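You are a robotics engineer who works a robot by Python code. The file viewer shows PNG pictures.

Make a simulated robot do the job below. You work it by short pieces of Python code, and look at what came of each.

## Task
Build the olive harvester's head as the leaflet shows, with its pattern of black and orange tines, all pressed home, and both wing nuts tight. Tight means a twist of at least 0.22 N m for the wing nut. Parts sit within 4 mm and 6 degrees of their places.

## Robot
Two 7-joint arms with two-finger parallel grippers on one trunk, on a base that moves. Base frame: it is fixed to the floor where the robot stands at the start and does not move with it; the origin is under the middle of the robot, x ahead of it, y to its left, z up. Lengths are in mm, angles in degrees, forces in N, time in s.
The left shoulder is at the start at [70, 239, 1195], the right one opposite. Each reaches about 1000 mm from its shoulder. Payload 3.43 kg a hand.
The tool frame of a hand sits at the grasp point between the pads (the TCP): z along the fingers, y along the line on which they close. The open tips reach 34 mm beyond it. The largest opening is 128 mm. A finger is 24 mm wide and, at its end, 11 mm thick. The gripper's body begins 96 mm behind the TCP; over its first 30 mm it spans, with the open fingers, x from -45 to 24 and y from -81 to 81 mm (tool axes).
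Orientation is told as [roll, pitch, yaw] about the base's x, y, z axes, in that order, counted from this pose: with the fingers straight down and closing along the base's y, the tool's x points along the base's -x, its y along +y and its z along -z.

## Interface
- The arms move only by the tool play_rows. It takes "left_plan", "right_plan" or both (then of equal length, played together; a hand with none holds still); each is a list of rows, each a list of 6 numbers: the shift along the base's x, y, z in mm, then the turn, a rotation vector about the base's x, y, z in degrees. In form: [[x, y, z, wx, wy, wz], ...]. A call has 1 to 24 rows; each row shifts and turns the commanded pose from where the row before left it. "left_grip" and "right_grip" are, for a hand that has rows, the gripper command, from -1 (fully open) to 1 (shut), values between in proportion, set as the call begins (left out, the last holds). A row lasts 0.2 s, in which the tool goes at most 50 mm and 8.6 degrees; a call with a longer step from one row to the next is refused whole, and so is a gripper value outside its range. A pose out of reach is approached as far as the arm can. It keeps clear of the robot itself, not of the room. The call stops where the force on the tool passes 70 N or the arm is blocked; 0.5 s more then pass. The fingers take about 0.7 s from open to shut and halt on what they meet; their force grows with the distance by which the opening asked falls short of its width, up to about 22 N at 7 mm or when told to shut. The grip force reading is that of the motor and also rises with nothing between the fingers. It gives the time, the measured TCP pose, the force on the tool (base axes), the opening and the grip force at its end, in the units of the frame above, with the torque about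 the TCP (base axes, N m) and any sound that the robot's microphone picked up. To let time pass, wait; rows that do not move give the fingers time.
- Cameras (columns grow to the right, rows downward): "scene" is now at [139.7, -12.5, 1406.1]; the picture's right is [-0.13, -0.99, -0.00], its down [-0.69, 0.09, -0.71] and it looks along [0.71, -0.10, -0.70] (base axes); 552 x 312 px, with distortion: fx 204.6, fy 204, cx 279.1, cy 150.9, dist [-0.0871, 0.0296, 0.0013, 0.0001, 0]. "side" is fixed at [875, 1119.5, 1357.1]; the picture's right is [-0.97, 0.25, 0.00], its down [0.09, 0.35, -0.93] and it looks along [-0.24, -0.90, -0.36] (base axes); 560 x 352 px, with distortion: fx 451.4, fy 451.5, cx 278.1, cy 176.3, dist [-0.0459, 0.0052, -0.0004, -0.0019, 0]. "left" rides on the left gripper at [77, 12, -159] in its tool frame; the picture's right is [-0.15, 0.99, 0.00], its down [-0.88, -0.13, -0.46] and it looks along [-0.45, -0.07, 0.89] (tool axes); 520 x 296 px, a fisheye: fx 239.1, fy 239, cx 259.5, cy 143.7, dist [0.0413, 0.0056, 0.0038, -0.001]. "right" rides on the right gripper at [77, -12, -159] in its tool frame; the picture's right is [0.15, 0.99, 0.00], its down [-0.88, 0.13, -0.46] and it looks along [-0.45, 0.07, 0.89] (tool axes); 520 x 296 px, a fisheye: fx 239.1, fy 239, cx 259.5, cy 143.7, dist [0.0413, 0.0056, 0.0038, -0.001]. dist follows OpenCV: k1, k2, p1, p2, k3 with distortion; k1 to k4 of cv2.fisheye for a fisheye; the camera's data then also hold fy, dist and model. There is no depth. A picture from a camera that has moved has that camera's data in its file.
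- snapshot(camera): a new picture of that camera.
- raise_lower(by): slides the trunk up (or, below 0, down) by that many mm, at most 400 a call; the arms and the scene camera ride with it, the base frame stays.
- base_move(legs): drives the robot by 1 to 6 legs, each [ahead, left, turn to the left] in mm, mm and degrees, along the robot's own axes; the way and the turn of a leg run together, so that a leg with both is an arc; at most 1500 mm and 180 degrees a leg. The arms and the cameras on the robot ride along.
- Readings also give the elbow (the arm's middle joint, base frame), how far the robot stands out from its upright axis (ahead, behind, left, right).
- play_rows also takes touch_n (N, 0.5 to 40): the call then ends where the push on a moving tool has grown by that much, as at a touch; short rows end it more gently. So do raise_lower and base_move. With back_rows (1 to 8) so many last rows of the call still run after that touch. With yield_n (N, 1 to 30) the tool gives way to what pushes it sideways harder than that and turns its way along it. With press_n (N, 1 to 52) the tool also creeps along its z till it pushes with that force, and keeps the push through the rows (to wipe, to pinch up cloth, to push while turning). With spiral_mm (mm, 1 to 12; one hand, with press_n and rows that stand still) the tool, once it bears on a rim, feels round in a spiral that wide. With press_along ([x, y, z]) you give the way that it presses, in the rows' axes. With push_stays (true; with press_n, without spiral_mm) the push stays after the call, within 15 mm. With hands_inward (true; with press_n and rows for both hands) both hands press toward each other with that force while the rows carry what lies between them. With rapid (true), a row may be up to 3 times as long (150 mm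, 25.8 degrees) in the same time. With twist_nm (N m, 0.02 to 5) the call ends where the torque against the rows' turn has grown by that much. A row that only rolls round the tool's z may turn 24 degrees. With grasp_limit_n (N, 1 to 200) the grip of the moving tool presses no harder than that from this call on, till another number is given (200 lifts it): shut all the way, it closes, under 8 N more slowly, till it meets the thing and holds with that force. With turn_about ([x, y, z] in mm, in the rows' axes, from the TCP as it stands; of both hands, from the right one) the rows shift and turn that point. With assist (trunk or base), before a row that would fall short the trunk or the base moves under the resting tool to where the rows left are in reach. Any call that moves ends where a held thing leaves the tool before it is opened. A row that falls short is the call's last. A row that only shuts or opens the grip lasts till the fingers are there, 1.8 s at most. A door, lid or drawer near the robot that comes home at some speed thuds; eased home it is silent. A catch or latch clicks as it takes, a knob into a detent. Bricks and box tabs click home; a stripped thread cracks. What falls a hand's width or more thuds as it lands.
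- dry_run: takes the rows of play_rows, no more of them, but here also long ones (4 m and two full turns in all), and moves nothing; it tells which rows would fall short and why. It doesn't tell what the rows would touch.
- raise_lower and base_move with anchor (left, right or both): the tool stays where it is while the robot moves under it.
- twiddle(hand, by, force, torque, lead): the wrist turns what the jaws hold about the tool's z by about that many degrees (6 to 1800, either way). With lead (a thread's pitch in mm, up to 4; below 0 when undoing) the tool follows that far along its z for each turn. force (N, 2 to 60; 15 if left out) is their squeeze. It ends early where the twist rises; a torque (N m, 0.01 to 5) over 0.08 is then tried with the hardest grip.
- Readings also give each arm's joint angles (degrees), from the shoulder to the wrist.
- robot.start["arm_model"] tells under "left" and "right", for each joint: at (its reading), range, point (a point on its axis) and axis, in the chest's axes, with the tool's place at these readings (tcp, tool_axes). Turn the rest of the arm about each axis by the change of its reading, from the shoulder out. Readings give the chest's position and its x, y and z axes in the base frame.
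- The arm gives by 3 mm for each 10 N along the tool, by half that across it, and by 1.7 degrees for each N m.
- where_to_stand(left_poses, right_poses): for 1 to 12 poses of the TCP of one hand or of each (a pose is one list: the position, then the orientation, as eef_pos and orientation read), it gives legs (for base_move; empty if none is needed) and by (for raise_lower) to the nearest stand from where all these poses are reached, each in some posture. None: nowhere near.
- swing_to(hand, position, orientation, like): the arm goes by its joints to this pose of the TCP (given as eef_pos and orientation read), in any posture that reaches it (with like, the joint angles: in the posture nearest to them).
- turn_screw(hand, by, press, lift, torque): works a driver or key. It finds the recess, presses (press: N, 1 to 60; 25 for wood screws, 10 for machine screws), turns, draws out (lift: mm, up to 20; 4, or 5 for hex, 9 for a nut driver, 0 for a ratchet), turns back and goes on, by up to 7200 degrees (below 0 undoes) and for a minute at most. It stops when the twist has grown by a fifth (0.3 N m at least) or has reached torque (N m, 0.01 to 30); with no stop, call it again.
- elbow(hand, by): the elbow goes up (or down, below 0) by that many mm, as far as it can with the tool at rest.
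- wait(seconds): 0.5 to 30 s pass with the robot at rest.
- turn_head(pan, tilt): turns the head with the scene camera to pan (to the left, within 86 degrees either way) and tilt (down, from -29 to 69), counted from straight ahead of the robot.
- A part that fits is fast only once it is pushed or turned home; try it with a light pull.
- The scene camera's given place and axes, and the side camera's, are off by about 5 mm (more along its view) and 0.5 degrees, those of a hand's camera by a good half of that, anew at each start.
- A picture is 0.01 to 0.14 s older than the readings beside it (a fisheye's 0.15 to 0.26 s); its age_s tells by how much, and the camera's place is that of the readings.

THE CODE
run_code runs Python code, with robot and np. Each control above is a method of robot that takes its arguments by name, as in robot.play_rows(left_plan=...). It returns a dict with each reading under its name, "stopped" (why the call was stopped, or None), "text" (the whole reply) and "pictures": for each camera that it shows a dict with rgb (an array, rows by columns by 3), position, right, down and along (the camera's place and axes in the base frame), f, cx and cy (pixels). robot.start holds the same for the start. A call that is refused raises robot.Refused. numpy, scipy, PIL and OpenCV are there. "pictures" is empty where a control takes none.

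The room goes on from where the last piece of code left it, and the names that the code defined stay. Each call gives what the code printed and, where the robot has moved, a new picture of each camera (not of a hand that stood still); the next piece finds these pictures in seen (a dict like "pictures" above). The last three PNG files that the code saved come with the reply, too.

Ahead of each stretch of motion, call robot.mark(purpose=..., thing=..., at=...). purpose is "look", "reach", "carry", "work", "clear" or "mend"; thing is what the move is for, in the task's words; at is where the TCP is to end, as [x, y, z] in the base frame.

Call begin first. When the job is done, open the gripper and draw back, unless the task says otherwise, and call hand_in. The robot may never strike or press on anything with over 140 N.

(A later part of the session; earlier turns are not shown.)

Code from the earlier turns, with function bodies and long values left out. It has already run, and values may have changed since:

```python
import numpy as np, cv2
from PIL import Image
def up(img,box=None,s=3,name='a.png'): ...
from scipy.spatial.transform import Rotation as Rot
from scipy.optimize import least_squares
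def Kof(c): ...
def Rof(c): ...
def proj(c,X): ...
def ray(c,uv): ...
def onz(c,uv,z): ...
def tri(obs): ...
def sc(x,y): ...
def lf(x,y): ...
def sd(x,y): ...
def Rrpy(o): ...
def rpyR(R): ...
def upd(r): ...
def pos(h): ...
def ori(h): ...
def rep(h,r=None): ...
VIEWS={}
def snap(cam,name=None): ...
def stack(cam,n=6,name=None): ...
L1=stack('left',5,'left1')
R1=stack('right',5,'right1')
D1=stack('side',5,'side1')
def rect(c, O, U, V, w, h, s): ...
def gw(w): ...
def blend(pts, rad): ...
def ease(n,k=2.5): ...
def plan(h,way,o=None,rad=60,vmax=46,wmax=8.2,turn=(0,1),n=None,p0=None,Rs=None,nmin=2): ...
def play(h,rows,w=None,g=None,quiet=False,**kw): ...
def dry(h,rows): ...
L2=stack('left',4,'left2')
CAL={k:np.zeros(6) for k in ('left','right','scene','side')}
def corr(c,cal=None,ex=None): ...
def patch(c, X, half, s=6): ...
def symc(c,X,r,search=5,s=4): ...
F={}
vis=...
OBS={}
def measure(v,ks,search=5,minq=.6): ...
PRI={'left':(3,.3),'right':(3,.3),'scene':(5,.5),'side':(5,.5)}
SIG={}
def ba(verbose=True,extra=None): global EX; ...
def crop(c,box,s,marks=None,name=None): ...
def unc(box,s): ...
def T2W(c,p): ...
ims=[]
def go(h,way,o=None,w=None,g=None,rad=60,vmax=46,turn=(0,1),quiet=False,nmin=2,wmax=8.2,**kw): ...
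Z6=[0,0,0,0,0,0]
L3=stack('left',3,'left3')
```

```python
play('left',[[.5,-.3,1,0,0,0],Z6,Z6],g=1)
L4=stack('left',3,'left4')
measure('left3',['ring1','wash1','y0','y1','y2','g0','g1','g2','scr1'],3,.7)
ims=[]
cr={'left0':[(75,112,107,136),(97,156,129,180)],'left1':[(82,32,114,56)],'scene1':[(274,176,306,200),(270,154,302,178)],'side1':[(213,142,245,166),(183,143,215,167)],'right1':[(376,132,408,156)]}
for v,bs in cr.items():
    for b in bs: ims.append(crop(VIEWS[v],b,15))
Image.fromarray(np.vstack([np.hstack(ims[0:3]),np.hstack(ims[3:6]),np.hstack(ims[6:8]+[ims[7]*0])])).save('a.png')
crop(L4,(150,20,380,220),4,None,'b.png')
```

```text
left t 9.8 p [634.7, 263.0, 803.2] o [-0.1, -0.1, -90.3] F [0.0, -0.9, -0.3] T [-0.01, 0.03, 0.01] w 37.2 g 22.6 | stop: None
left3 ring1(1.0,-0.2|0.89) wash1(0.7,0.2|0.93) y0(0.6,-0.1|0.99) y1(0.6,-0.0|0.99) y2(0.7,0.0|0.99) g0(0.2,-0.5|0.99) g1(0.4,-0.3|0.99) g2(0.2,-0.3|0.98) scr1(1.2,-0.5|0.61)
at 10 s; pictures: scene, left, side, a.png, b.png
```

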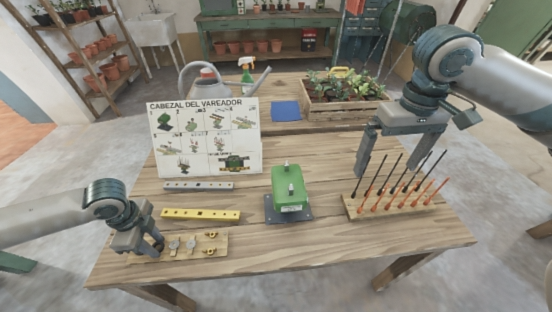

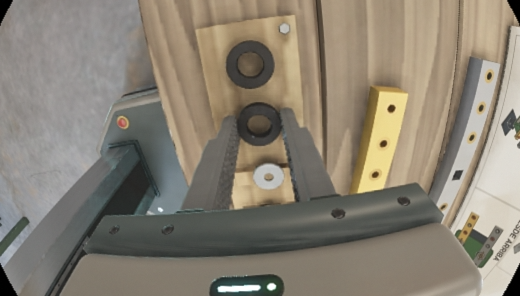

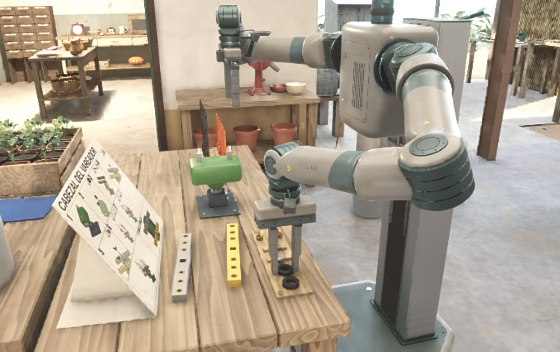

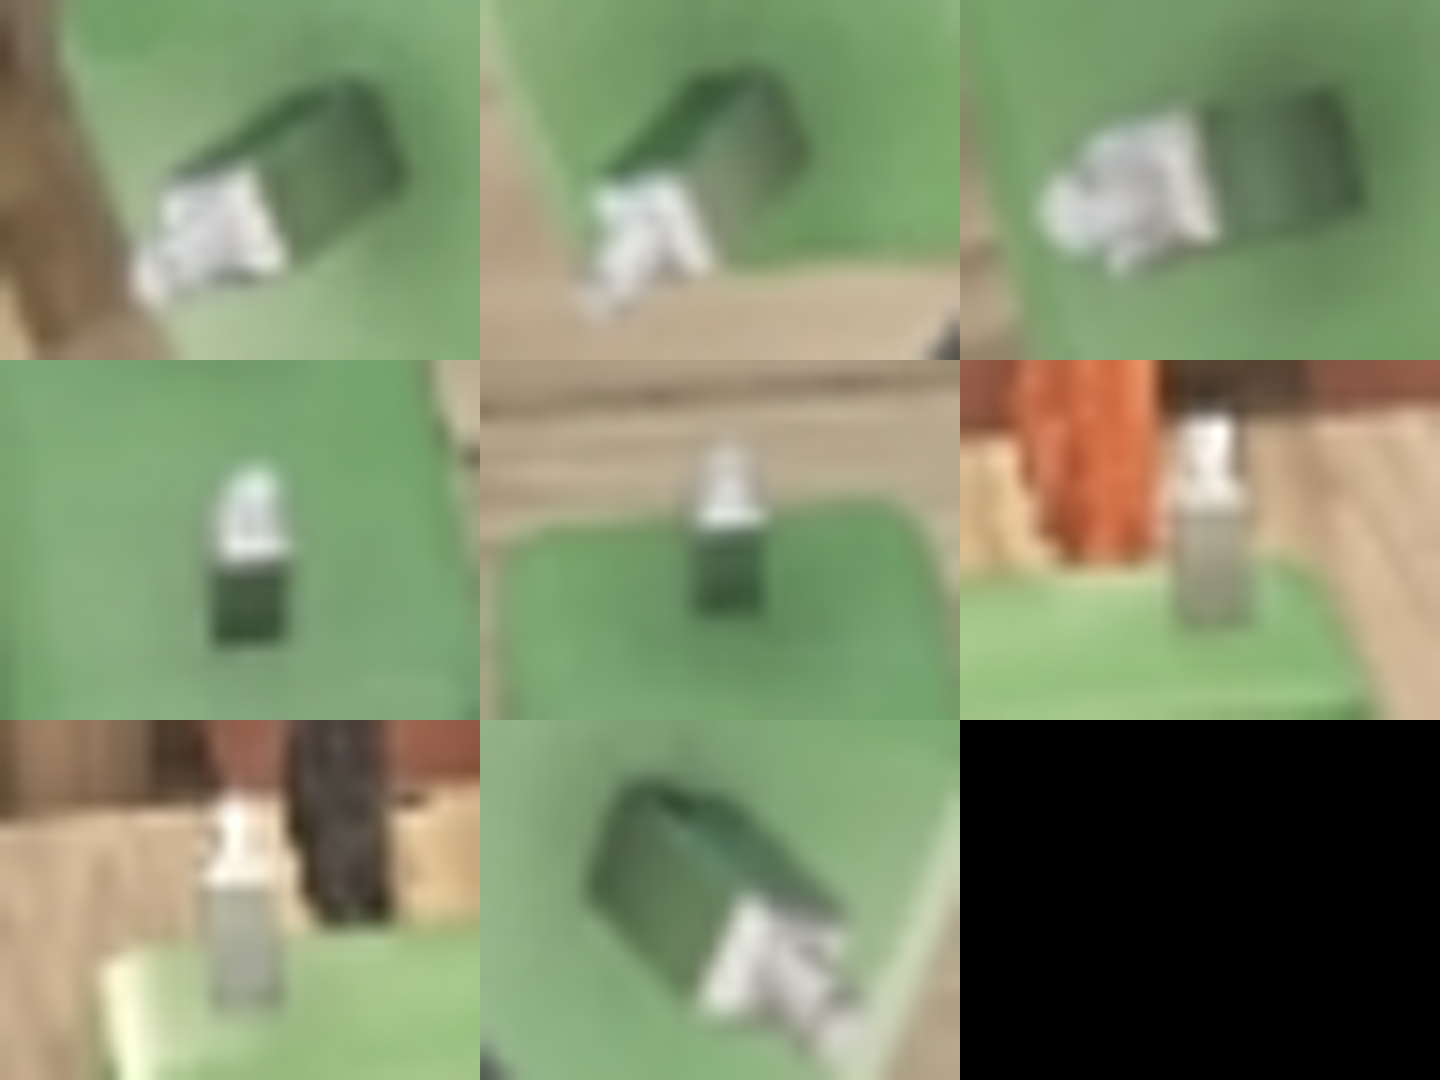

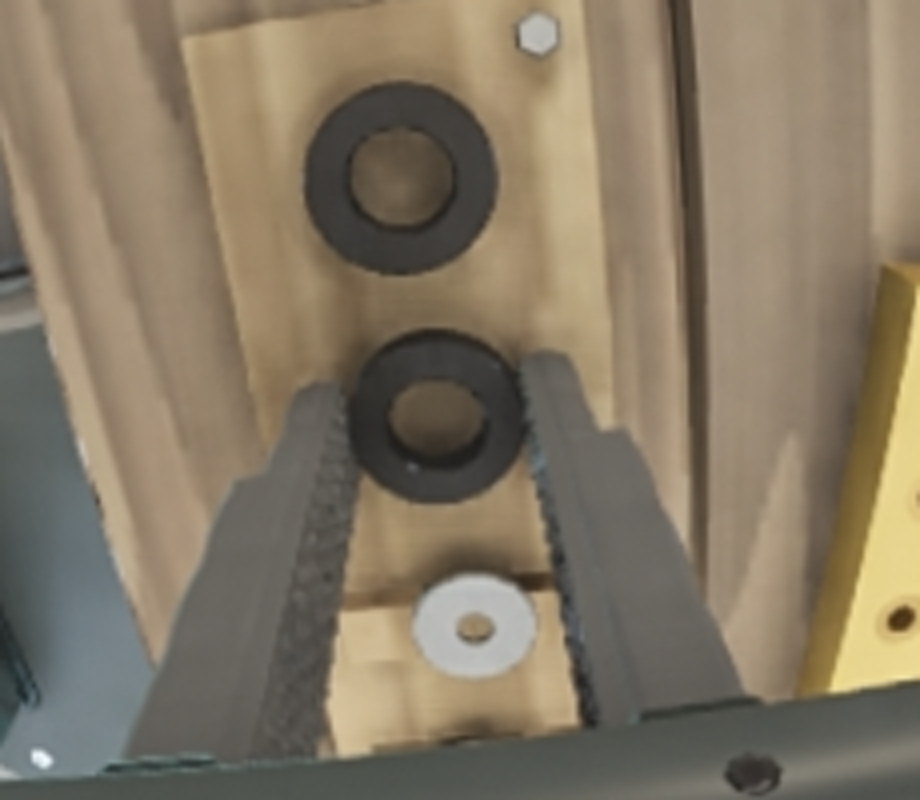

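```python
tiles=[(v,b) for v,bs in cr.items() for b in bs]
def tl(i,x,y): 
    v,b=tiles[i]; return v,np.array(unc(b,15)(x-480*(i%3),y-360*(i//3)))
# (stud, sx, sy, level, tile,x,y)
raw=[(0,-1,1,'s',0,250,165),(0,1,1,'s',0,288,268),(0,-1,-1,'s',0,162,195),(0,-1,1,'b',0,372,82),(0,1,1,'b',0,410,185),(0,0,0,'t',0,160,272),
(1,-1,1,'s',1,680,177),(1,1,1,'s',1,720,270),(1,-1,-1,'s',1,592,187),(1,-1,1,'b',1,768,65),(1,1,1,'b',1,812,155),(1,0,0,'t',1,612,290),
(1,-1,1,'s',2,1196,110),(1,1,1,'s',2,1222,238),(1,-1,1,'b',2,1335,87),(1,1,1,'b',2,1367,208),(1,0,0,'t',2,1075,212),
(0,-1,1,'s',3,215,562),(0,-1,-1,'s',3,292,558),(0,-1,1,'b',3,210,648),(0,-1,-1,'b',3,285,645),(0,0,0,'t',3,258,485),
(1,-1,1,'s',4,693,527),(1,-1,-1,'s',4,767,523),(1,-1,1,'b',4,693,617),(1,-1,-1,'b',4,763,615),(1,0,0,'t',4,730,462),
(0,1,1,'s',5,1172,507),(0,-1,1,'s',5,1250,505),(0,1,1,'b',5,1178,632),(0,-1,1,'b',5,1253,628),(0,0,0,'t',5,1208,422),
(1,1,1,'s',6,202,885),(1,-1,1,'s',6,278,882),(1,1,1,'b',6,212,1012),(1,-1,1,'b',6,285,1008),(1,0,0,'t',6,232,803),
(0,-1,-1,'s',7,752,897),(0,1,-1,'s',7,698,1008),(0,-1,1,'s',7,848,925),(0,-1,-1,'b',7,632,780),(0,1,-1,'b',7,582,888),(0,0,0,'t',7,845,1035)]
ba(verbose=['bolt','ring','wash','y3','g3'])
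def cv_(v): return corr(VIEWS[v],None,EX.get(v))
def smodel(p,s,sx,sy,l):
    a=np.radians(p[4]); Rz=np.array([[np.cos(a),-np.sin(a)],[np.sin(a),np.cos(a)]])
    return np.r_[p[2*s:2*s+2]+Rz@[sx*p[5],sy*p[5]],p[6+'bst'.index(l)]]
def sres(p,skip=('right1',)):
    o=[]
    for s,sx,sy,l,i,x,y in raw:
        v,uv=tl(i,x,y)
        if v in skip: continue
        o.append(proj(cv_(v),smodel(p,s,sx,sy,l))[0]-uv)
    return np.array(o).ravel()
s=least_squares(sres,[690,-152,780,-153,0,7,905,930,948]);SP=s.x;print(SP,np.sqrt((s.fun**2).mean()))
print(sres(SP,()).reshape(-1,2).T)
```

```text
left [ 0.82 -0.91 -1.98  0.37 -0.07  0.23] +- [0.86 1.41 2.25 0.14 0.14 0.14]
right [ 0.46  0.47 -0.1   0.03 -0.02  0.15] +- [2.35 2.38 2.85 0.23 0.22 0.26]
scene [-2.47 -1.68 10.32 -0.35  0.32  0.42] +- [2.7  2.98 2.46 0.19 0.19 0.15]
side [ 0.62 -0.59  2.22  0.23  0.02  0.09] +- [2.89 3.52 3.02 0.16 0.15 0.21]
left0 19 rms 0.09 [ 0.14 -0.02 -0.22 -0.01 -0.04 -0.  ] []
left1 8 rms 0.06 [-0.13  0.02  0.16  0.02  0.04  0.02] []
left2 12 rms 0.11 [ 0.28 -0.01  0.16 -0.   -0.   -0.03] []
left3 8 rms 0.05 [-0.28  0.01 -0.13 -0.    0.    0.02] []
right0 2 rms 0.05 [ 0.  0. -0.  0. -0.  0.] []
scene0 17 rms 0.07 [-0.05 -0.    0.02 -0.01  0.01 -0.01] []
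scene1 18 rms 0.07 [ 0.04 -0.    0.01  0.01 -0.01  0.01] []
side1 15 rms 0.04 [ 0. -0.  0.  0.  0.  0.] []
y3 [735.31 147.1  780.83] +- [0.67 0.74 2.56]
g3 [859.69 171.65 780.59] +- [0.72 0.7  2.63]
ring1 [635.2  314.67 774.37] +- [0.62 0.76 3.38]
ring2 [634.04 263.17 774.12] +- [0.75 0.93 3.35]
wash1 [636.31 211.35 781.04] +- [0.65 1.04 2.74]
boltNL [692.42 -85.05 771.58] +- [1.08 1.14 2.78]
boltFL [782.86 -87.36 771.51] +- [1.08 1.13 2.8 ]
boltNR [ 689.95 -216.39  770.62] +- [2.07 1.36 3.92]
[ 692.22 -149.62  781.58 -151.71    0.21    6.81  910.64  936.69  950.17] 0.278545161591576
[[-0.38 -0.   -0.07 -0.22 -0.09 -0.25 -0.64 -0.33 -0.23  0.16 -0.04 -0.96 -0.05  0.5   0.31  0.28  0.33  0.   -0.22  0.04 -0.21 -0.63  0.23 -0.28  0.08 -0.29
  -0.25  0.23 -0.39  0.18 -0.27 -0.42  0.22 -0.13  0.13 -0.05  0.06 -1.86 -1.42 -1.22 -1.31 -0.82 -1.99]
 [-0.03  0.36 -0.71 -0.19 -0.11  0.39  0.01 -0.    0.    0.15  0.16 -0.02 -0.    0.18  0.07  0.22 -0.08  0.24 -0.03 -0.11 -0.44  0.16  0.45  0.29  0.01 -0.28
  -0.07  0.1  -0.13  0.12 -0.    0.54  0.12 -0.06  0.1  -0.03  0.28  1.25  1.69  0.51  1.58  1.89  0.84]]
at 10 s; pictures: none, as the robot has not moved
```

```python
robot.mark(purpose='carry',thing='rubber ring',at=[781.6,-151.7,946])
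rows=plan('left',[[640,255,900],[760,-10,1005],[779,-95,1002]],[0,0,-90],rad=80)
d=robot.dry_run(left_plan=rows.tolist());print(d['text'])
if 'every row' in d['text']:
    play('left',rows)
    L5=stack('left',4,'left5'); crop(L5,(120,40,400,220),5,None,'a.png')
```

```text
every row is in reach
left t 13.5 p [778.5, -92.7, 1000.3] o [0.1, 0.0, -89.8] F [0.7, 0.6, -0.3] T [0.01, 0.02, -0.01] w 37.2 g 22.1 | stop: None
at 14 s; pictures: scene, left, side, a.png
```

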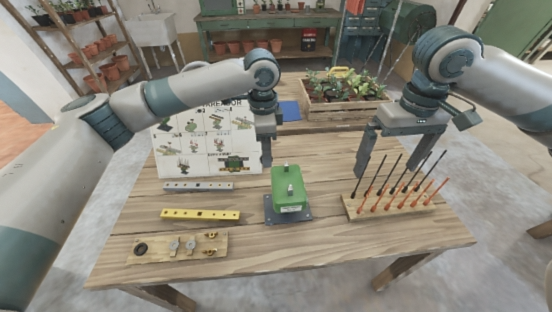

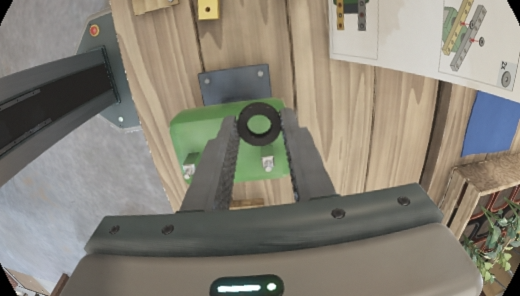

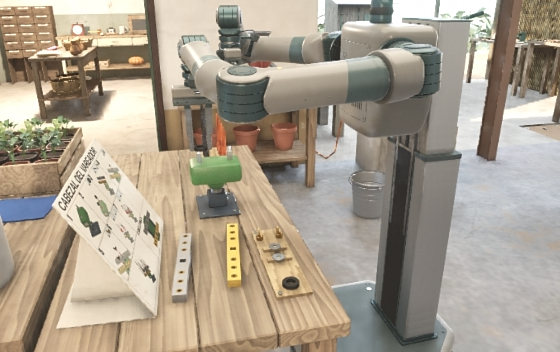

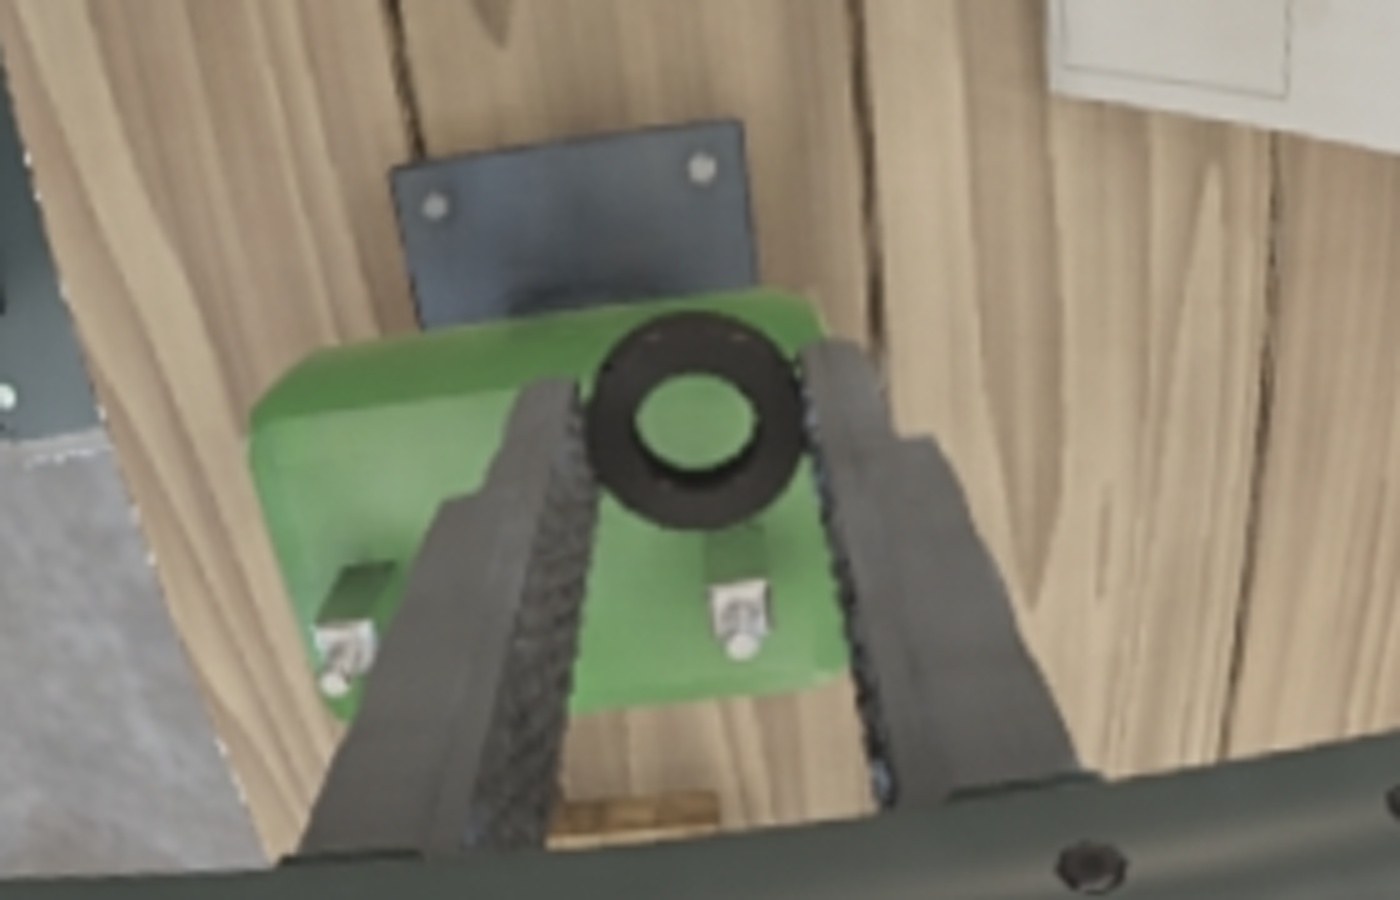

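```python
def circ(C,r,n=36,R=np.eye(3)):
    t=np.linspace(0,2*np.pi,n,endpoint=False); return np.array(C,float)+np.c_[r*np.cos(t),r*np.sin(t),0*t]@R.T
measure('left5',['boltNL','boltFL','y6'],3,.7)
ba(verbose=['bolt','ring','wash','y3','g3'])
s=least_squares(sres,SP);SP=s.x;print(SP)
c=cv_('left5')
def studpts(p):
    X=[smodel(p,s,sx,sy,l) for s in(0,1) for sx in(-1,1) for sy in(-1,1) for l in 'bs']
    return np.vstack([X]+[circ(smodel(p,s,0,0,'t'),3.5,10) for s in(0,1)])
m=np.vstack([proj(c,studpts(SP))]+[proj(c,T2W(c,circ([0,0,z],r))) for z,r in((27.2,19),(27.2,11),(35.2,11))])
crop(c,(175,95,295,190),11,m,'a.png')
```

```text
left5 boltNL(-1.7,-0.2|0.95) boltFL(-2.5,0.9|0.97) y6(-1.7,-0.8|0.98)
left [ 0.34 -1.05 -2.97  0.34 -0.12  0.02] +- [0.85 1.4  2.3  0.13 0.12 0.08]
right [ 1.06  0.16 -0.11  0.01 -0.09  0.13] +- [2.33 2.36 2.84 0.23 0.22 0.25]
scene [-1.93  0.05 10.13 -0.44  0.39  0.24] +- [2.54 2.89 2.37 0.19 0.19 0.12]
side [-0.37 -0.89  3.8   0.25 -0.1  -0.13] +- [2.74 3.53 2.95 0.16 0.13 0.2 ]
left0 19 rms 0.09 [ 0.18  0.06 -0.2   0.01 -0.07  0.01] []
left1 8 rms 0.08 [-0.19 -0.07  0.17  0.    0.06  0.01] []
left2 12 rms 0.11 [ 0.18 -0.02  0.2  -0.    0.02 -0.03] []
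left3 8 rms 0.05 [-0.3  -0.   -0.13 -0.    0.    0.02] []
left5 3 rms 0.12 [ 0.11  0.03 -0.07  0.   -0.02 -0.01] []
right0 2 rms 0.04 [ 0.01  0.   -0.    0.   -0.    0.  ] []
scene0 17 rms 0.07 [-0.06 -0.01  0.02 -0.02  0.02 -0.01] []
scene1 18 rms 0.07 [ 0.05  0.01  0.01  0.01 -0.01  0.01] []
side1 15 rms 0.06 [-0. -0.  0.  0. -0. -0.] []
y3 [734.69 147.67 781.91] +- [0.55 0.55 2.57]
g3 [858.86 171.99 782.13] +- [0.59 0.53 2.61]
ring1 [635.18 315.49 775.61] +- [0.57 0.63 3.37]
ring2 [633.85 264.03 775.14] +- [0.7  0.8  3.37]
wash1 [635.97 212.19 781.92] +- [0.54 0.91 2.78]
boltNL [691.31 -84.21 772.15] +- [0.59 0.6  2.71]
boltFL [781.16 -85.92 773.17] +- [0.58 0.65 2.79]
boltNR [ 689.01 -215.3   770.65] +- [1.78 0.89 3.92]
[ 690.62 -148.71  779.86 -151.01    0.19    6.81  911.36  937.4   950.85]
at 14 s; pictures: a.png
```

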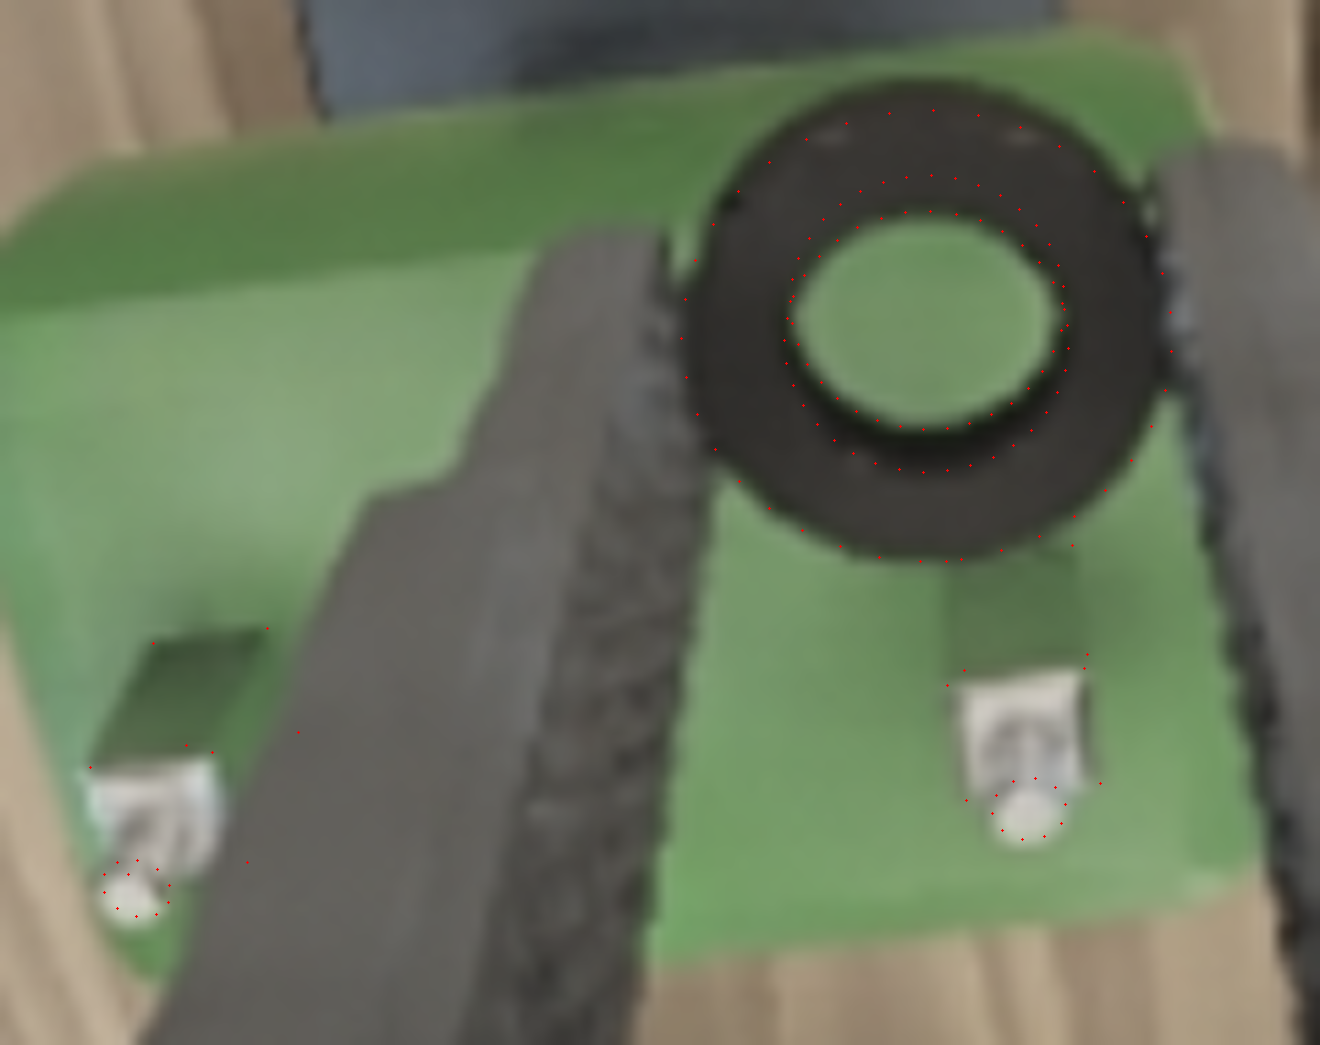

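```python
SOBS=[(s_,sx,sy,l)+tl(i,x,y) for s_,sx,sy,l,i,x,y in raw]
u=unc((175,95,295,190),11)
for s_,sx,sy,l,x,y in [(0,-1,1,'b',153,642),(0,1,1,'b',266,628),(0,-1,1,'s',88,770),(0,1,1,'s',212,757),(0,0,0,'t',130,900),(1,-1,1,'s',952,685),(1,1,1,'s',1083,670),(1,0,0,'t',1028,816)]:
    SOBS.append((s_,sx,sy,l,'left5',np.array(u(x,y))))
def sres(p,skip=('right1',)):
    return np.array([(proj(cv_(v),smodel(p,s,sx,sy,l))[0]-uv)*(1.5 if v.startswith('left5') else 1) for s,sx,sy,l,v,uv in SOBS if v not in skip]).ravel()
s=least_squares(sres,SP);SP=s.x;print(SP,np.sqrt((s.fun**2).mean()))
go('left',[[SP[2],SP[3],1000],[SP[2],SP[3],978]],[0,0,-90],rad=8,vmax=20)
L6=stack('left',3,'left6');c=cv_('left6')
m=np.vstack([proj(c,studpts(SP))]+[proj(c,T2W(c,circ([0,0,z],r))) for z,r in((27.2,11),(35.2,11))])
crop(c,(175,85,295,170),11,m,'a.png')
```

```text
[ 690.37 -148.91  779.83 -151.03   -0.66    6.74  911.12  937.47  951.75] 0.3062034886113561
left t 15.2 p [780.3, -152.0, 980.1] o [0.1, 0.0, -89.8] F [0.1, -0.5, -0.4] T [-0.01, 0.01, -0.02] w 37.2 g 22.0 | stop: None
at 15 s; pictures: scene, left, side, a.png
```

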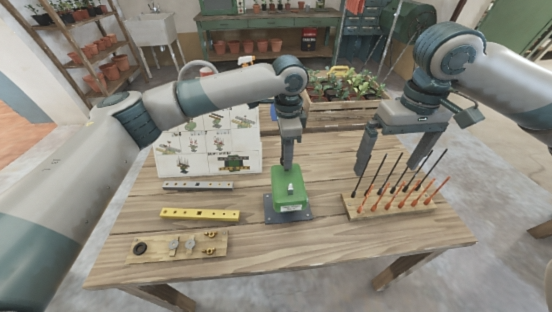

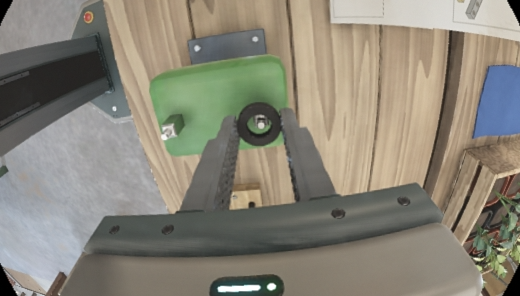

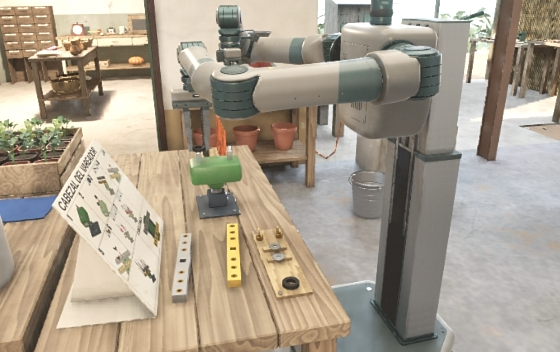

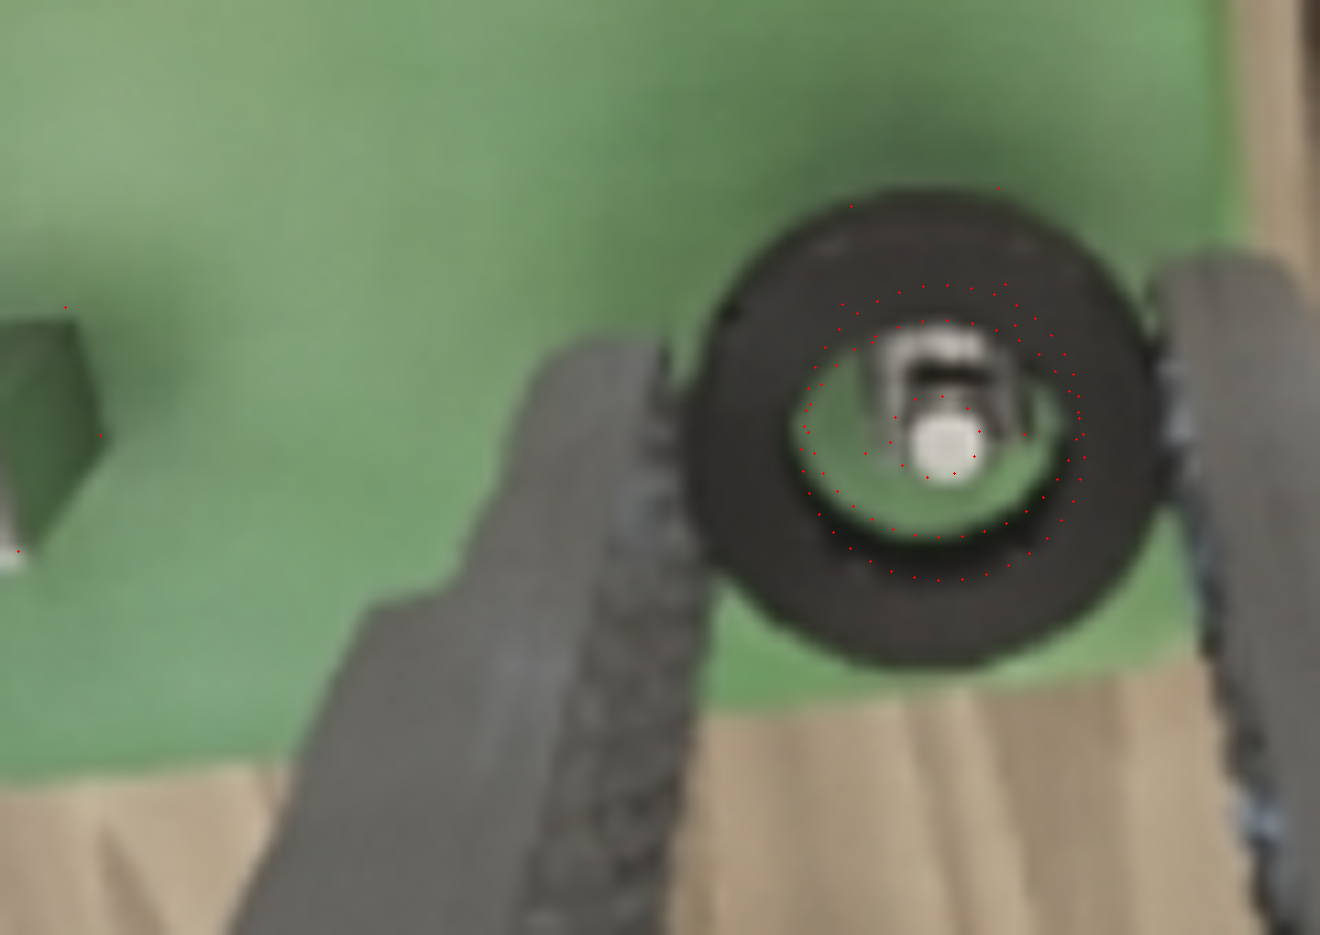

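```python
for v,c in VIEWS.items():
    if 'tcp' in c: print(v,c['Rt'].T@(c['position']-c['tcp']),Rot.from_matrix(c['Rt'].T@Rof(c).T).as_rotvec(degrees=True))
r=robot.snapshot(camera='left'); print(r['text']); print(r.keys()); print(r['pictures']['left']['position'],L6['position'],seen['left']['position'])
```

```text
right0 [  75.98  -10.   -158.87] [-22.42 -19.29  79.97]
left0 [  77.78   11.5  -157.56] [-20.06 -23.15  96.34]
left1 [  78.8    11.46 -159.56] [-20.14 -23.09  96.31]
right1 [  76.86   -9.76 -157.88] [-22.31 -19.27  79.9 ]
left2 [  77.72   10.53 -159.18] [-20.1  -23.46  96.4 ]
left3 [  77.19   11.89 -159.53] [-20.05 -23.28  96.42]
left4 [  77.48   10.81 -159.75] [-19.91 -23.11  96.37]
left5 [  77.16   11.84 -157.78] [-19.92 -23.45  96.32]
left6 [  77.66   10.55 -158.78] [-19.97 -23.4   96.26]
taken
dict_keys(['stopped', 'text', 'taken', 'pictures'])
[ 790.3  -74.3 1138.9] [ 790.3  -74.3 1138.9] [ 790.3  -74.3 1138.9]
at 15 s; pictures: none, as the robot has not moved
```

```python
M0={}
for h,sg in(('left',1),('right',-1)):
    vs=[c for v,c in VIEWS.items() if c['cam']==h]
    M0[h]=(np.array([77.,12*sg,-159]),Rot.from_matrix([c['Rt'].T@Rof(c).T for c in vs]).mean().as_matrix())
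def fuse(c):
    if c['cam'] not in M0 or c.get('fused'): return c
    m,Rm=M0[c['cam']]
    Rt=Rot.from_matrix([c['Rt'],Rof(c).T@Rm.T]).mean().as_matrix()
    t=.5*(c['tcp']+c['position']-Rt@m)
    c['tcp'],c['Rt'],c['position']=t,Rt,t+Rt@m
    c['right'],c['down'],c['along']=(Rt@Rm).T; c['fused']=True
    return c
for c in VIEWS.values(): fuse(c)
_snap=snap
def snap(cam,name=None):
    c=fuse(_snap(cam))
    if name: VIEWS[name]=c
    return c
def toolcam(h,rgb=None,cal=None):
    c=dict(VIEWS[h+'0']); m,Rm=M0[h]; c['position']=m; c['right'],c['down'],c['along']=Rm.T
    if rgb is not None: c['rgb']=rgb
    return corr(c,cal)
ringuv=np.array(unc((175,85,295,170),11)(927,431))
def extra(cal,X):
    return np.array([onz(toolcam('left',cal=cal['left']),ringuv,31.2)[1]/.3])
measure('left6',['boltNL','boltFL'],3,.7)
ba(verbose=['bolt','ring','wash','y3','g3'],extra=extra)
s=least_squares(sres,SP);SP=s.x;print(SP,np.sqrt((s.fun**2).mean()))
tc=toolcam('left')
ring=onz(tc,ringuv,31.2); tip=onz(tc,unc((175,85,295,170),11)(946,447),L6['tcp'][2]-SP[8]); print(ring,tip,L6['tcp'])
d=ori('left')@np.r_[(tip-ring)[:2],0]; print(d)
play('left',[[d[0],d[1],-2,0,0,0],[0,0,-5,0,0,0]]+[[0,0,-5,0,0,0]]*6,touch_n=5)
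L7=stack('left',3,'left7');crop(L7,(150,60,330,190),7,None,'a.png')
```

```text
left6 boltNL(2.0,-1.6|0.96) boltFL(2.0,-1.4|0.98)
left [-0.33 -0.54 -2.75  0.26 -0.2   0.07] +- [0.58 1.32 2.21 0.12 0.1  0.07]
right [ 0.77  0.5   0.    0.04 -0.05  0.12] +- [2.3  2.36 2.83 0.23 0.22 0.25]
scene [-0.77 -0.34  9.44 -0.43  0.41  0.28] +- [2.48 2.87 2.26 0.19 0.18 0.12]
side [-0.14 -1.88  1.43  0.29 -0.05 -0.05] +- [2.65 3.46 2.85 0.16 0.12 0.19]
left0 19 rms 0.10 [ 0.14 -0.05 -0.15 -0.01 -0.06  0.01] []
left1 8 rms 0.05 [-0.07 -0.04  0.08 -0.    0.02  0.  ] []
left2 12 rms 0.08 [-0.04  0.09  0.28  0.01  0.05 -0.03] []
left3 8 rms 0.03 [ 0.05 -0.1  -0.16 -0.01 -0.02  0.02] []
left5 3 rms 0.14 [ 0.34  0.23  0.03  0.05 -0.06 -0.02] []
left6 2 rms 0.07 [-0.24 -0.14 -0.1  -0.03  0.04  0.01] []
right0 2 rms 0.04 [ 0.01  0.    0.    0.   -0.    0.  ] []
scene0 17 rms 0.07 [-0.05  0.02  0.   -0.01  0.02 -0.01] []
scene1 18 rms 0.07 [ 0.05 -0.02  0.02  0.   -0.01  0.01] []
side1 15 rms 0.05 [-0. -0.  0.  0. -0. -0.] []
y3 [735.27 147.25 781.14] +- [0.47 0.53 2.47]
g3 [859.78 171.73 781.23] +- [0.49 0.51 2.48]
ring1 [635.15 315.27 775.57] +- [0.43 0.61 3.28]
ring2 [634.05 263.76 774.75] +- [0.61 0.78 3.3 ]
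wash1 [636.15 211.86 781.36] +- [0.4  0.9  2.71]
boltNL [692.12 -85.36 771.05] +- [0.45 0.51 2.61]
boltFL [782.24 -86.9  772.05] +- [0.44 0.53 2.67]
boltNR [ 689.88 -216.71  769.59] +- [1.7  0.82 3.83]
[ 690.96 -149.95  780.66 -151.94   -0.62    6.75  910.84  937.39  951.71] 0.33390392694585436
[-0.45  0.17 31.2 ] [-0.81  1.62 28.3 ] [ 779.5  -151.7   980.01]
[ 1.45 -0.36  0.  ]
left t 17.2 p [781.9, -153.3, 954.9] o [0.1, 0.0, -89.8] F [0.7, -0.4, -0.6] T [-0.01, -0.03, 0.01] w 37.2 g 22.2 | stop: stopped in row 8 (left hand): the force on the tool changed by as much as was asked; the commanded pose now lies on the row's line, as far along as the tool got
at 17 s; pictures: scene, left, side, a.png
```

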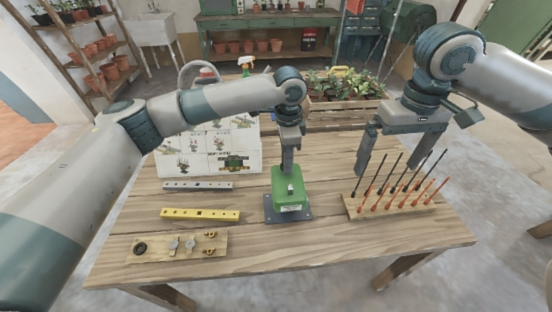

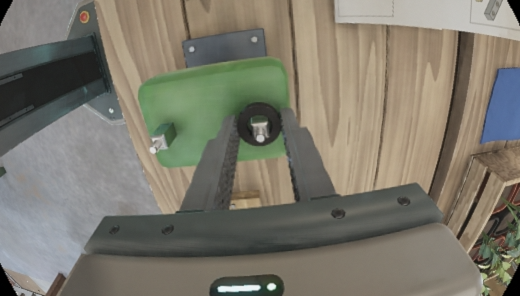

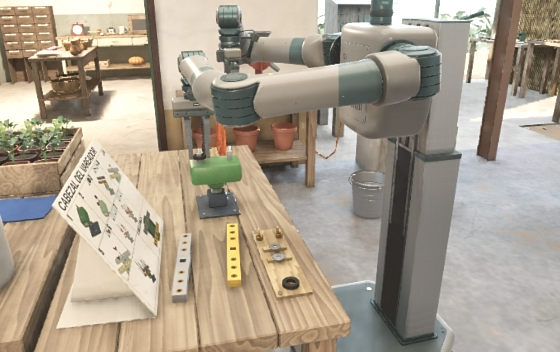

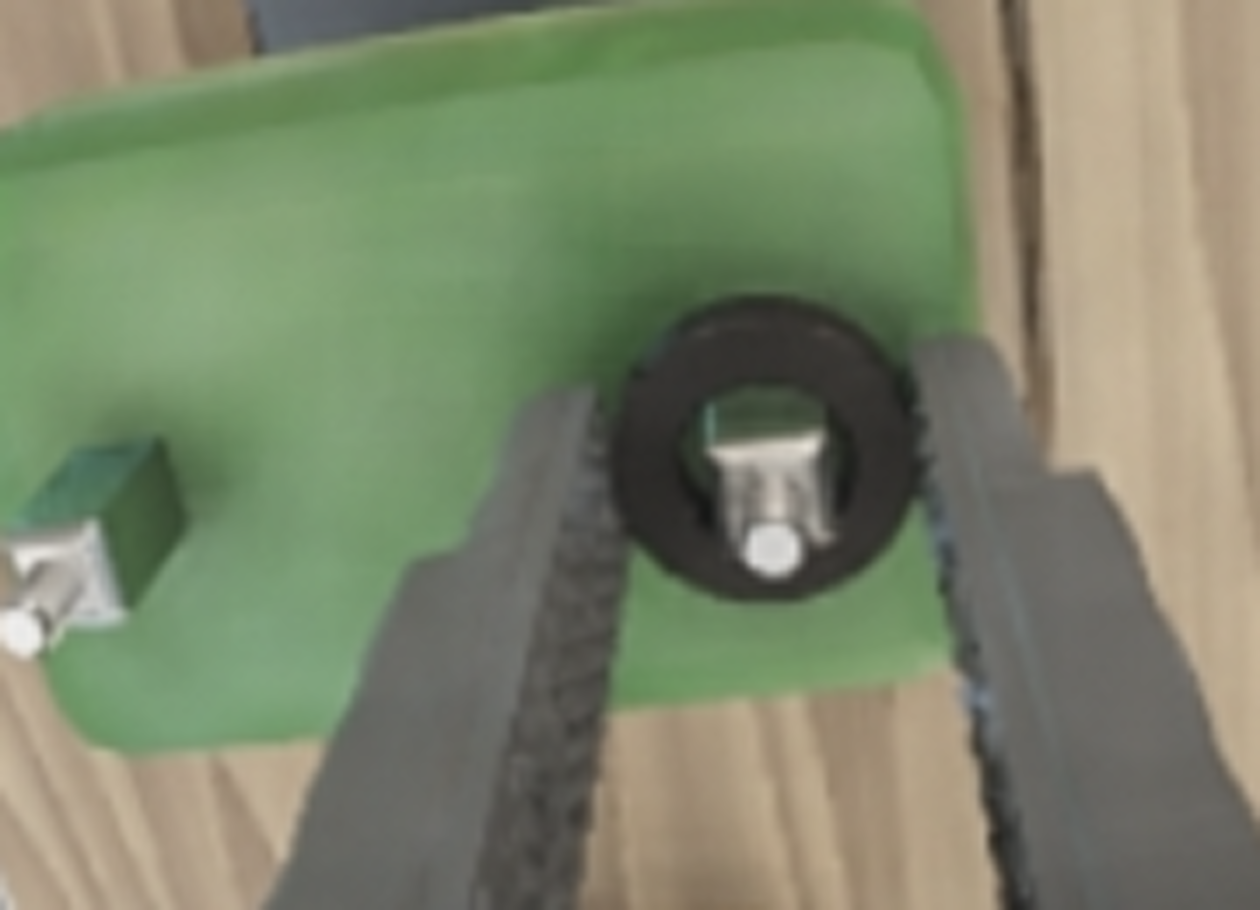

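```python
D2=stack('side',5,'side2');S3=stack('scene',5,'scene3')
c=corr(D2); t=L7['tcp']; print(t)
m=np.vstack([proj(c,studpts(SP))]+[proj(c,T2W(L7,circ([0,0,z],19,16))) for z in(27.2,35.2)])
a=crop(c,(180,130,240,180),14,m); b=crop(c,(180,130,240,180),14)
Image.fromarray(np.hstack([a,b])).save('a.png')
c=corr(L7)
m=np.vstack([proj(c,studpts(SP))]+[proj(c,T2W(c,circ([0,0,z],r))) for z,r in((27.2,11),(35.2,11))])
crop(c,(140,85,295,170),9,m,'b.png')
crop(S3,(260,140,320,200),14,None,'c.png')
```

```text
[ 780.88 -152.82  955.34]
at 17 s; pictures: a.png, b.png, c.png
```

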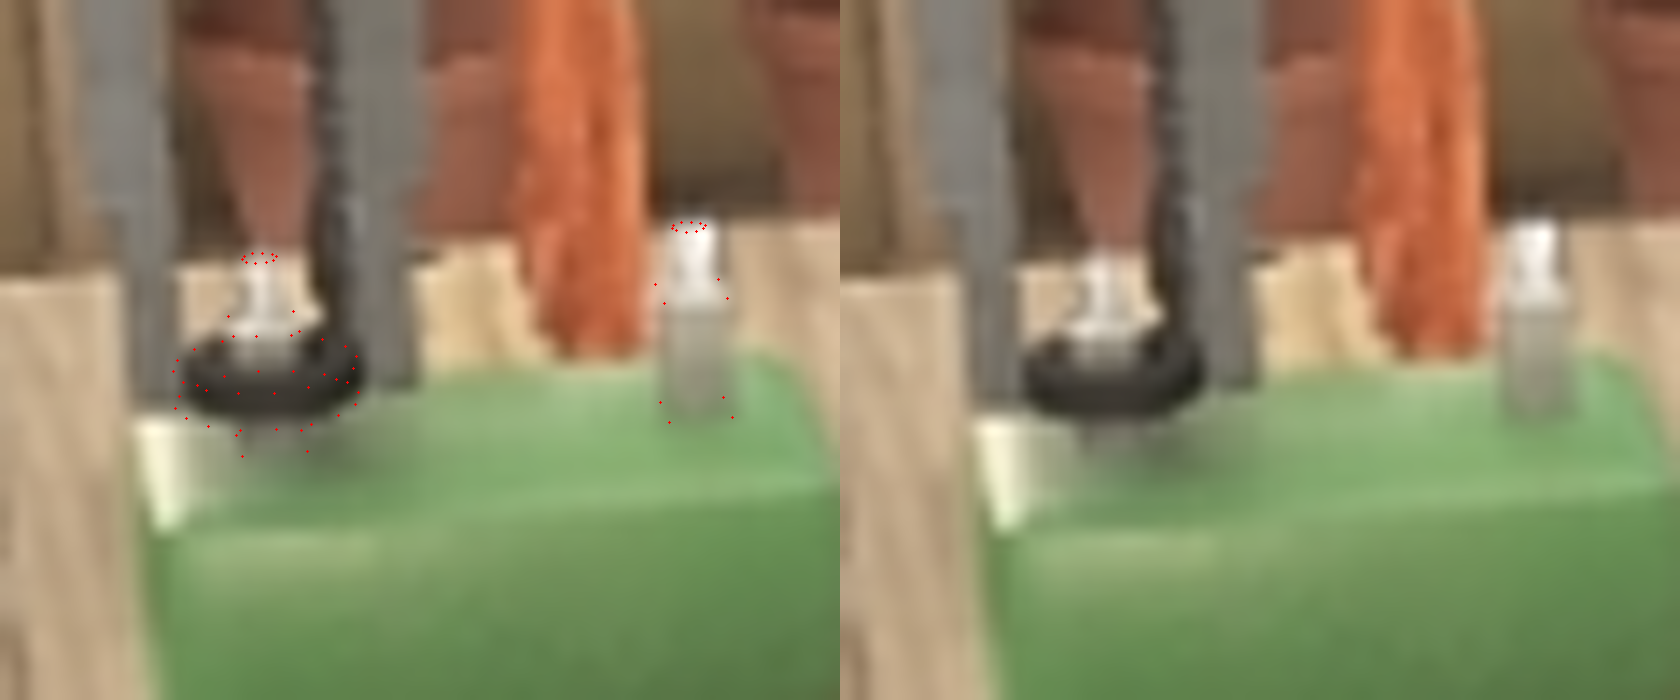

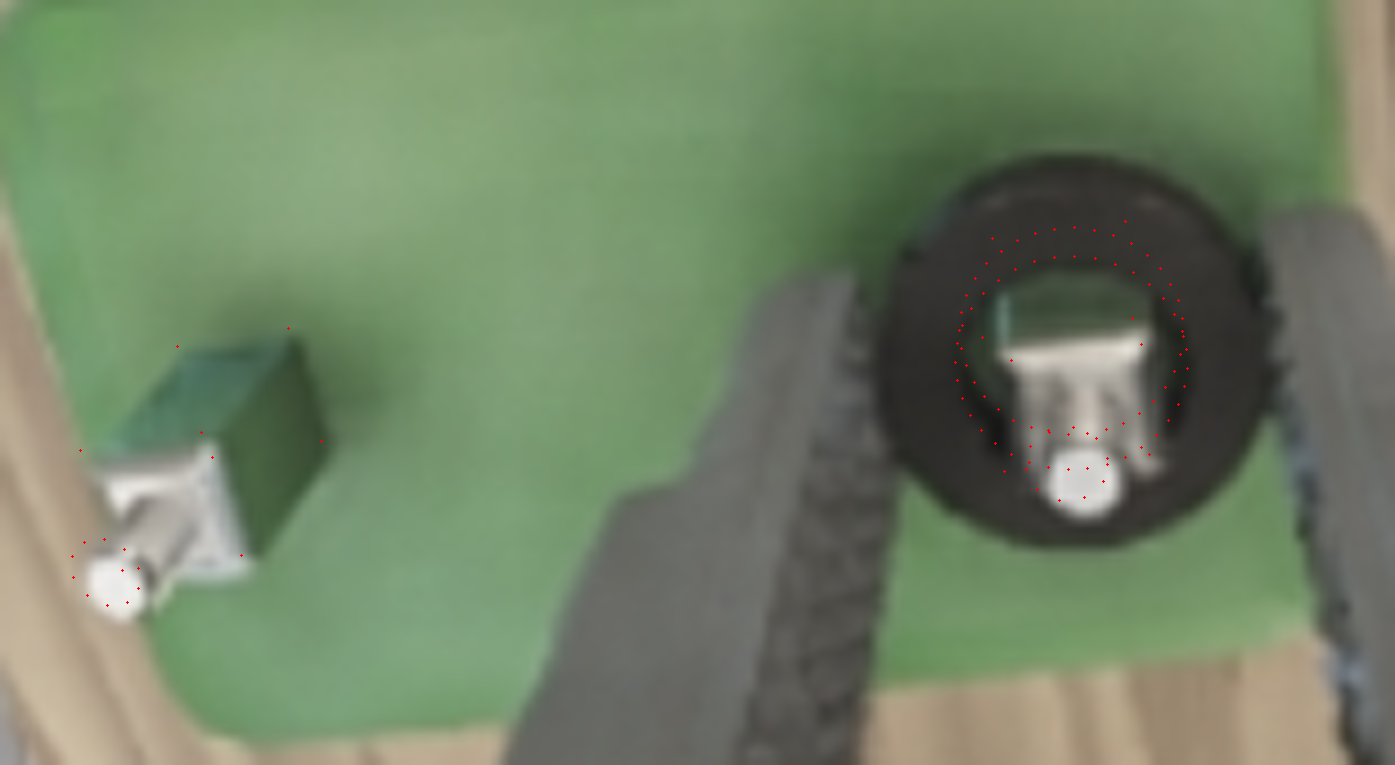

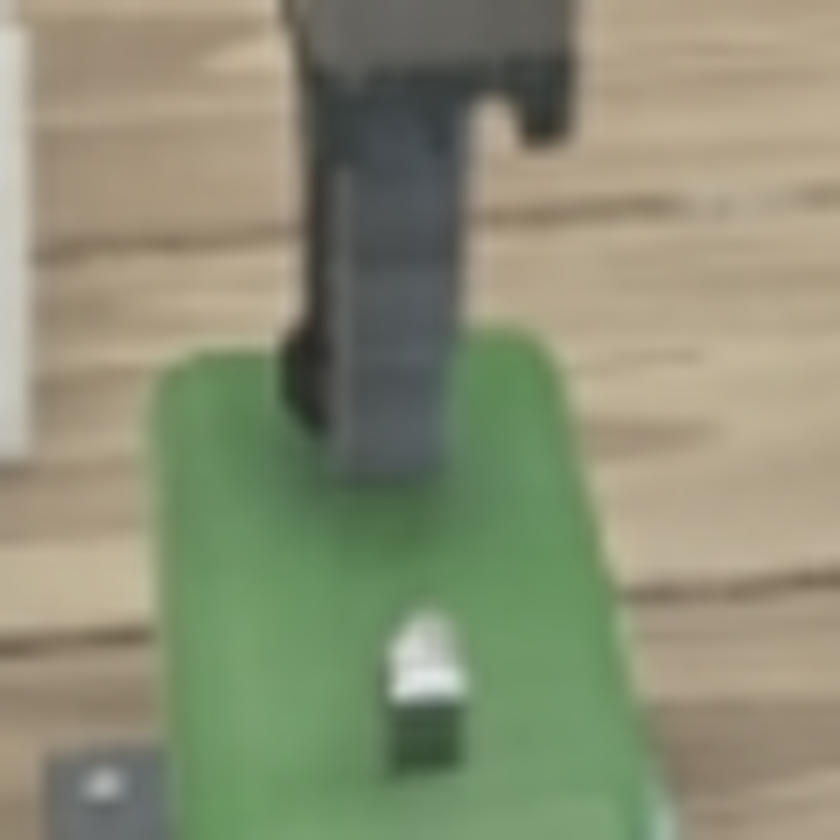

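```python
r=play('left',[[0,0,-3,0,0,0]]*4,touch_n=8); print(r['text'])
L8=stack('left',3,'left8');crop(L8,(140,85,295,170),9,None,'a.png')
D2=stack('side',3);crop(D2,(180,130,240,180),14,None,'b.png')
```

```text
left t 18.4 p [779.9, -153.3, 944.1] o [0.1, 0.0, -89.8] F [-1.3, 2.0, 3.6] T [0.03, 0.02, -0.01] w 37.2 g 21.5 | stop: None
clock: 18.4
left_eef_pos: [779.9, -153.3, 944.1]
left_orientation: [0.1, 0.0, -89.8]
left_contact_force: [-1.3, 2.0, 3.6]
left_torque: [0.03, 0.02, -0.01]
left_gripper_width: 37.2
left_grasp_force: 21.5
left_joint angles: [83.6, 5.2, -83.4, 90.4, 83.4, -96.0, -5.2]
left_elbow: [712.7, 184.6, 1151.3]
right_eef_pos: [643.1, -364.9, 1068.2]
right_orientation: [0.1, 0.1, -0.1]
right_contact_force: [0.6, 0.2, -0.5]
right_torque: [0.01, -0.01, -0.01]
right_gripper_width: 128.0
right_grasp_force: 0.0
right_joint angles: [82.2, 58.8, -58.3, 132.9, 104.5, -110.9, 75.6]
right_elbow: [528.6, -652.9, 1178.8]
left joints allow a turn about the tool's z of: [160.0, -180.0]
trunk travel left (down, up): [-676.0, 264.0]
robot x, y, heading: [216.1, -69.0, -0.3]
stands out: [631.0, 299.0, 313.0, 672.0]
chest position: [219.5, -67.9, 1194.7]
chest axes: [[1.0, -0.0016, -0.0036], [0.0016, 1.0, 0.0014], [0.0036, -0.0014, 1.0]]
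head pan, tilt: [-7.7, 44.1]
at 18 s; pictures: scene, left, side, a.png, b.png
```

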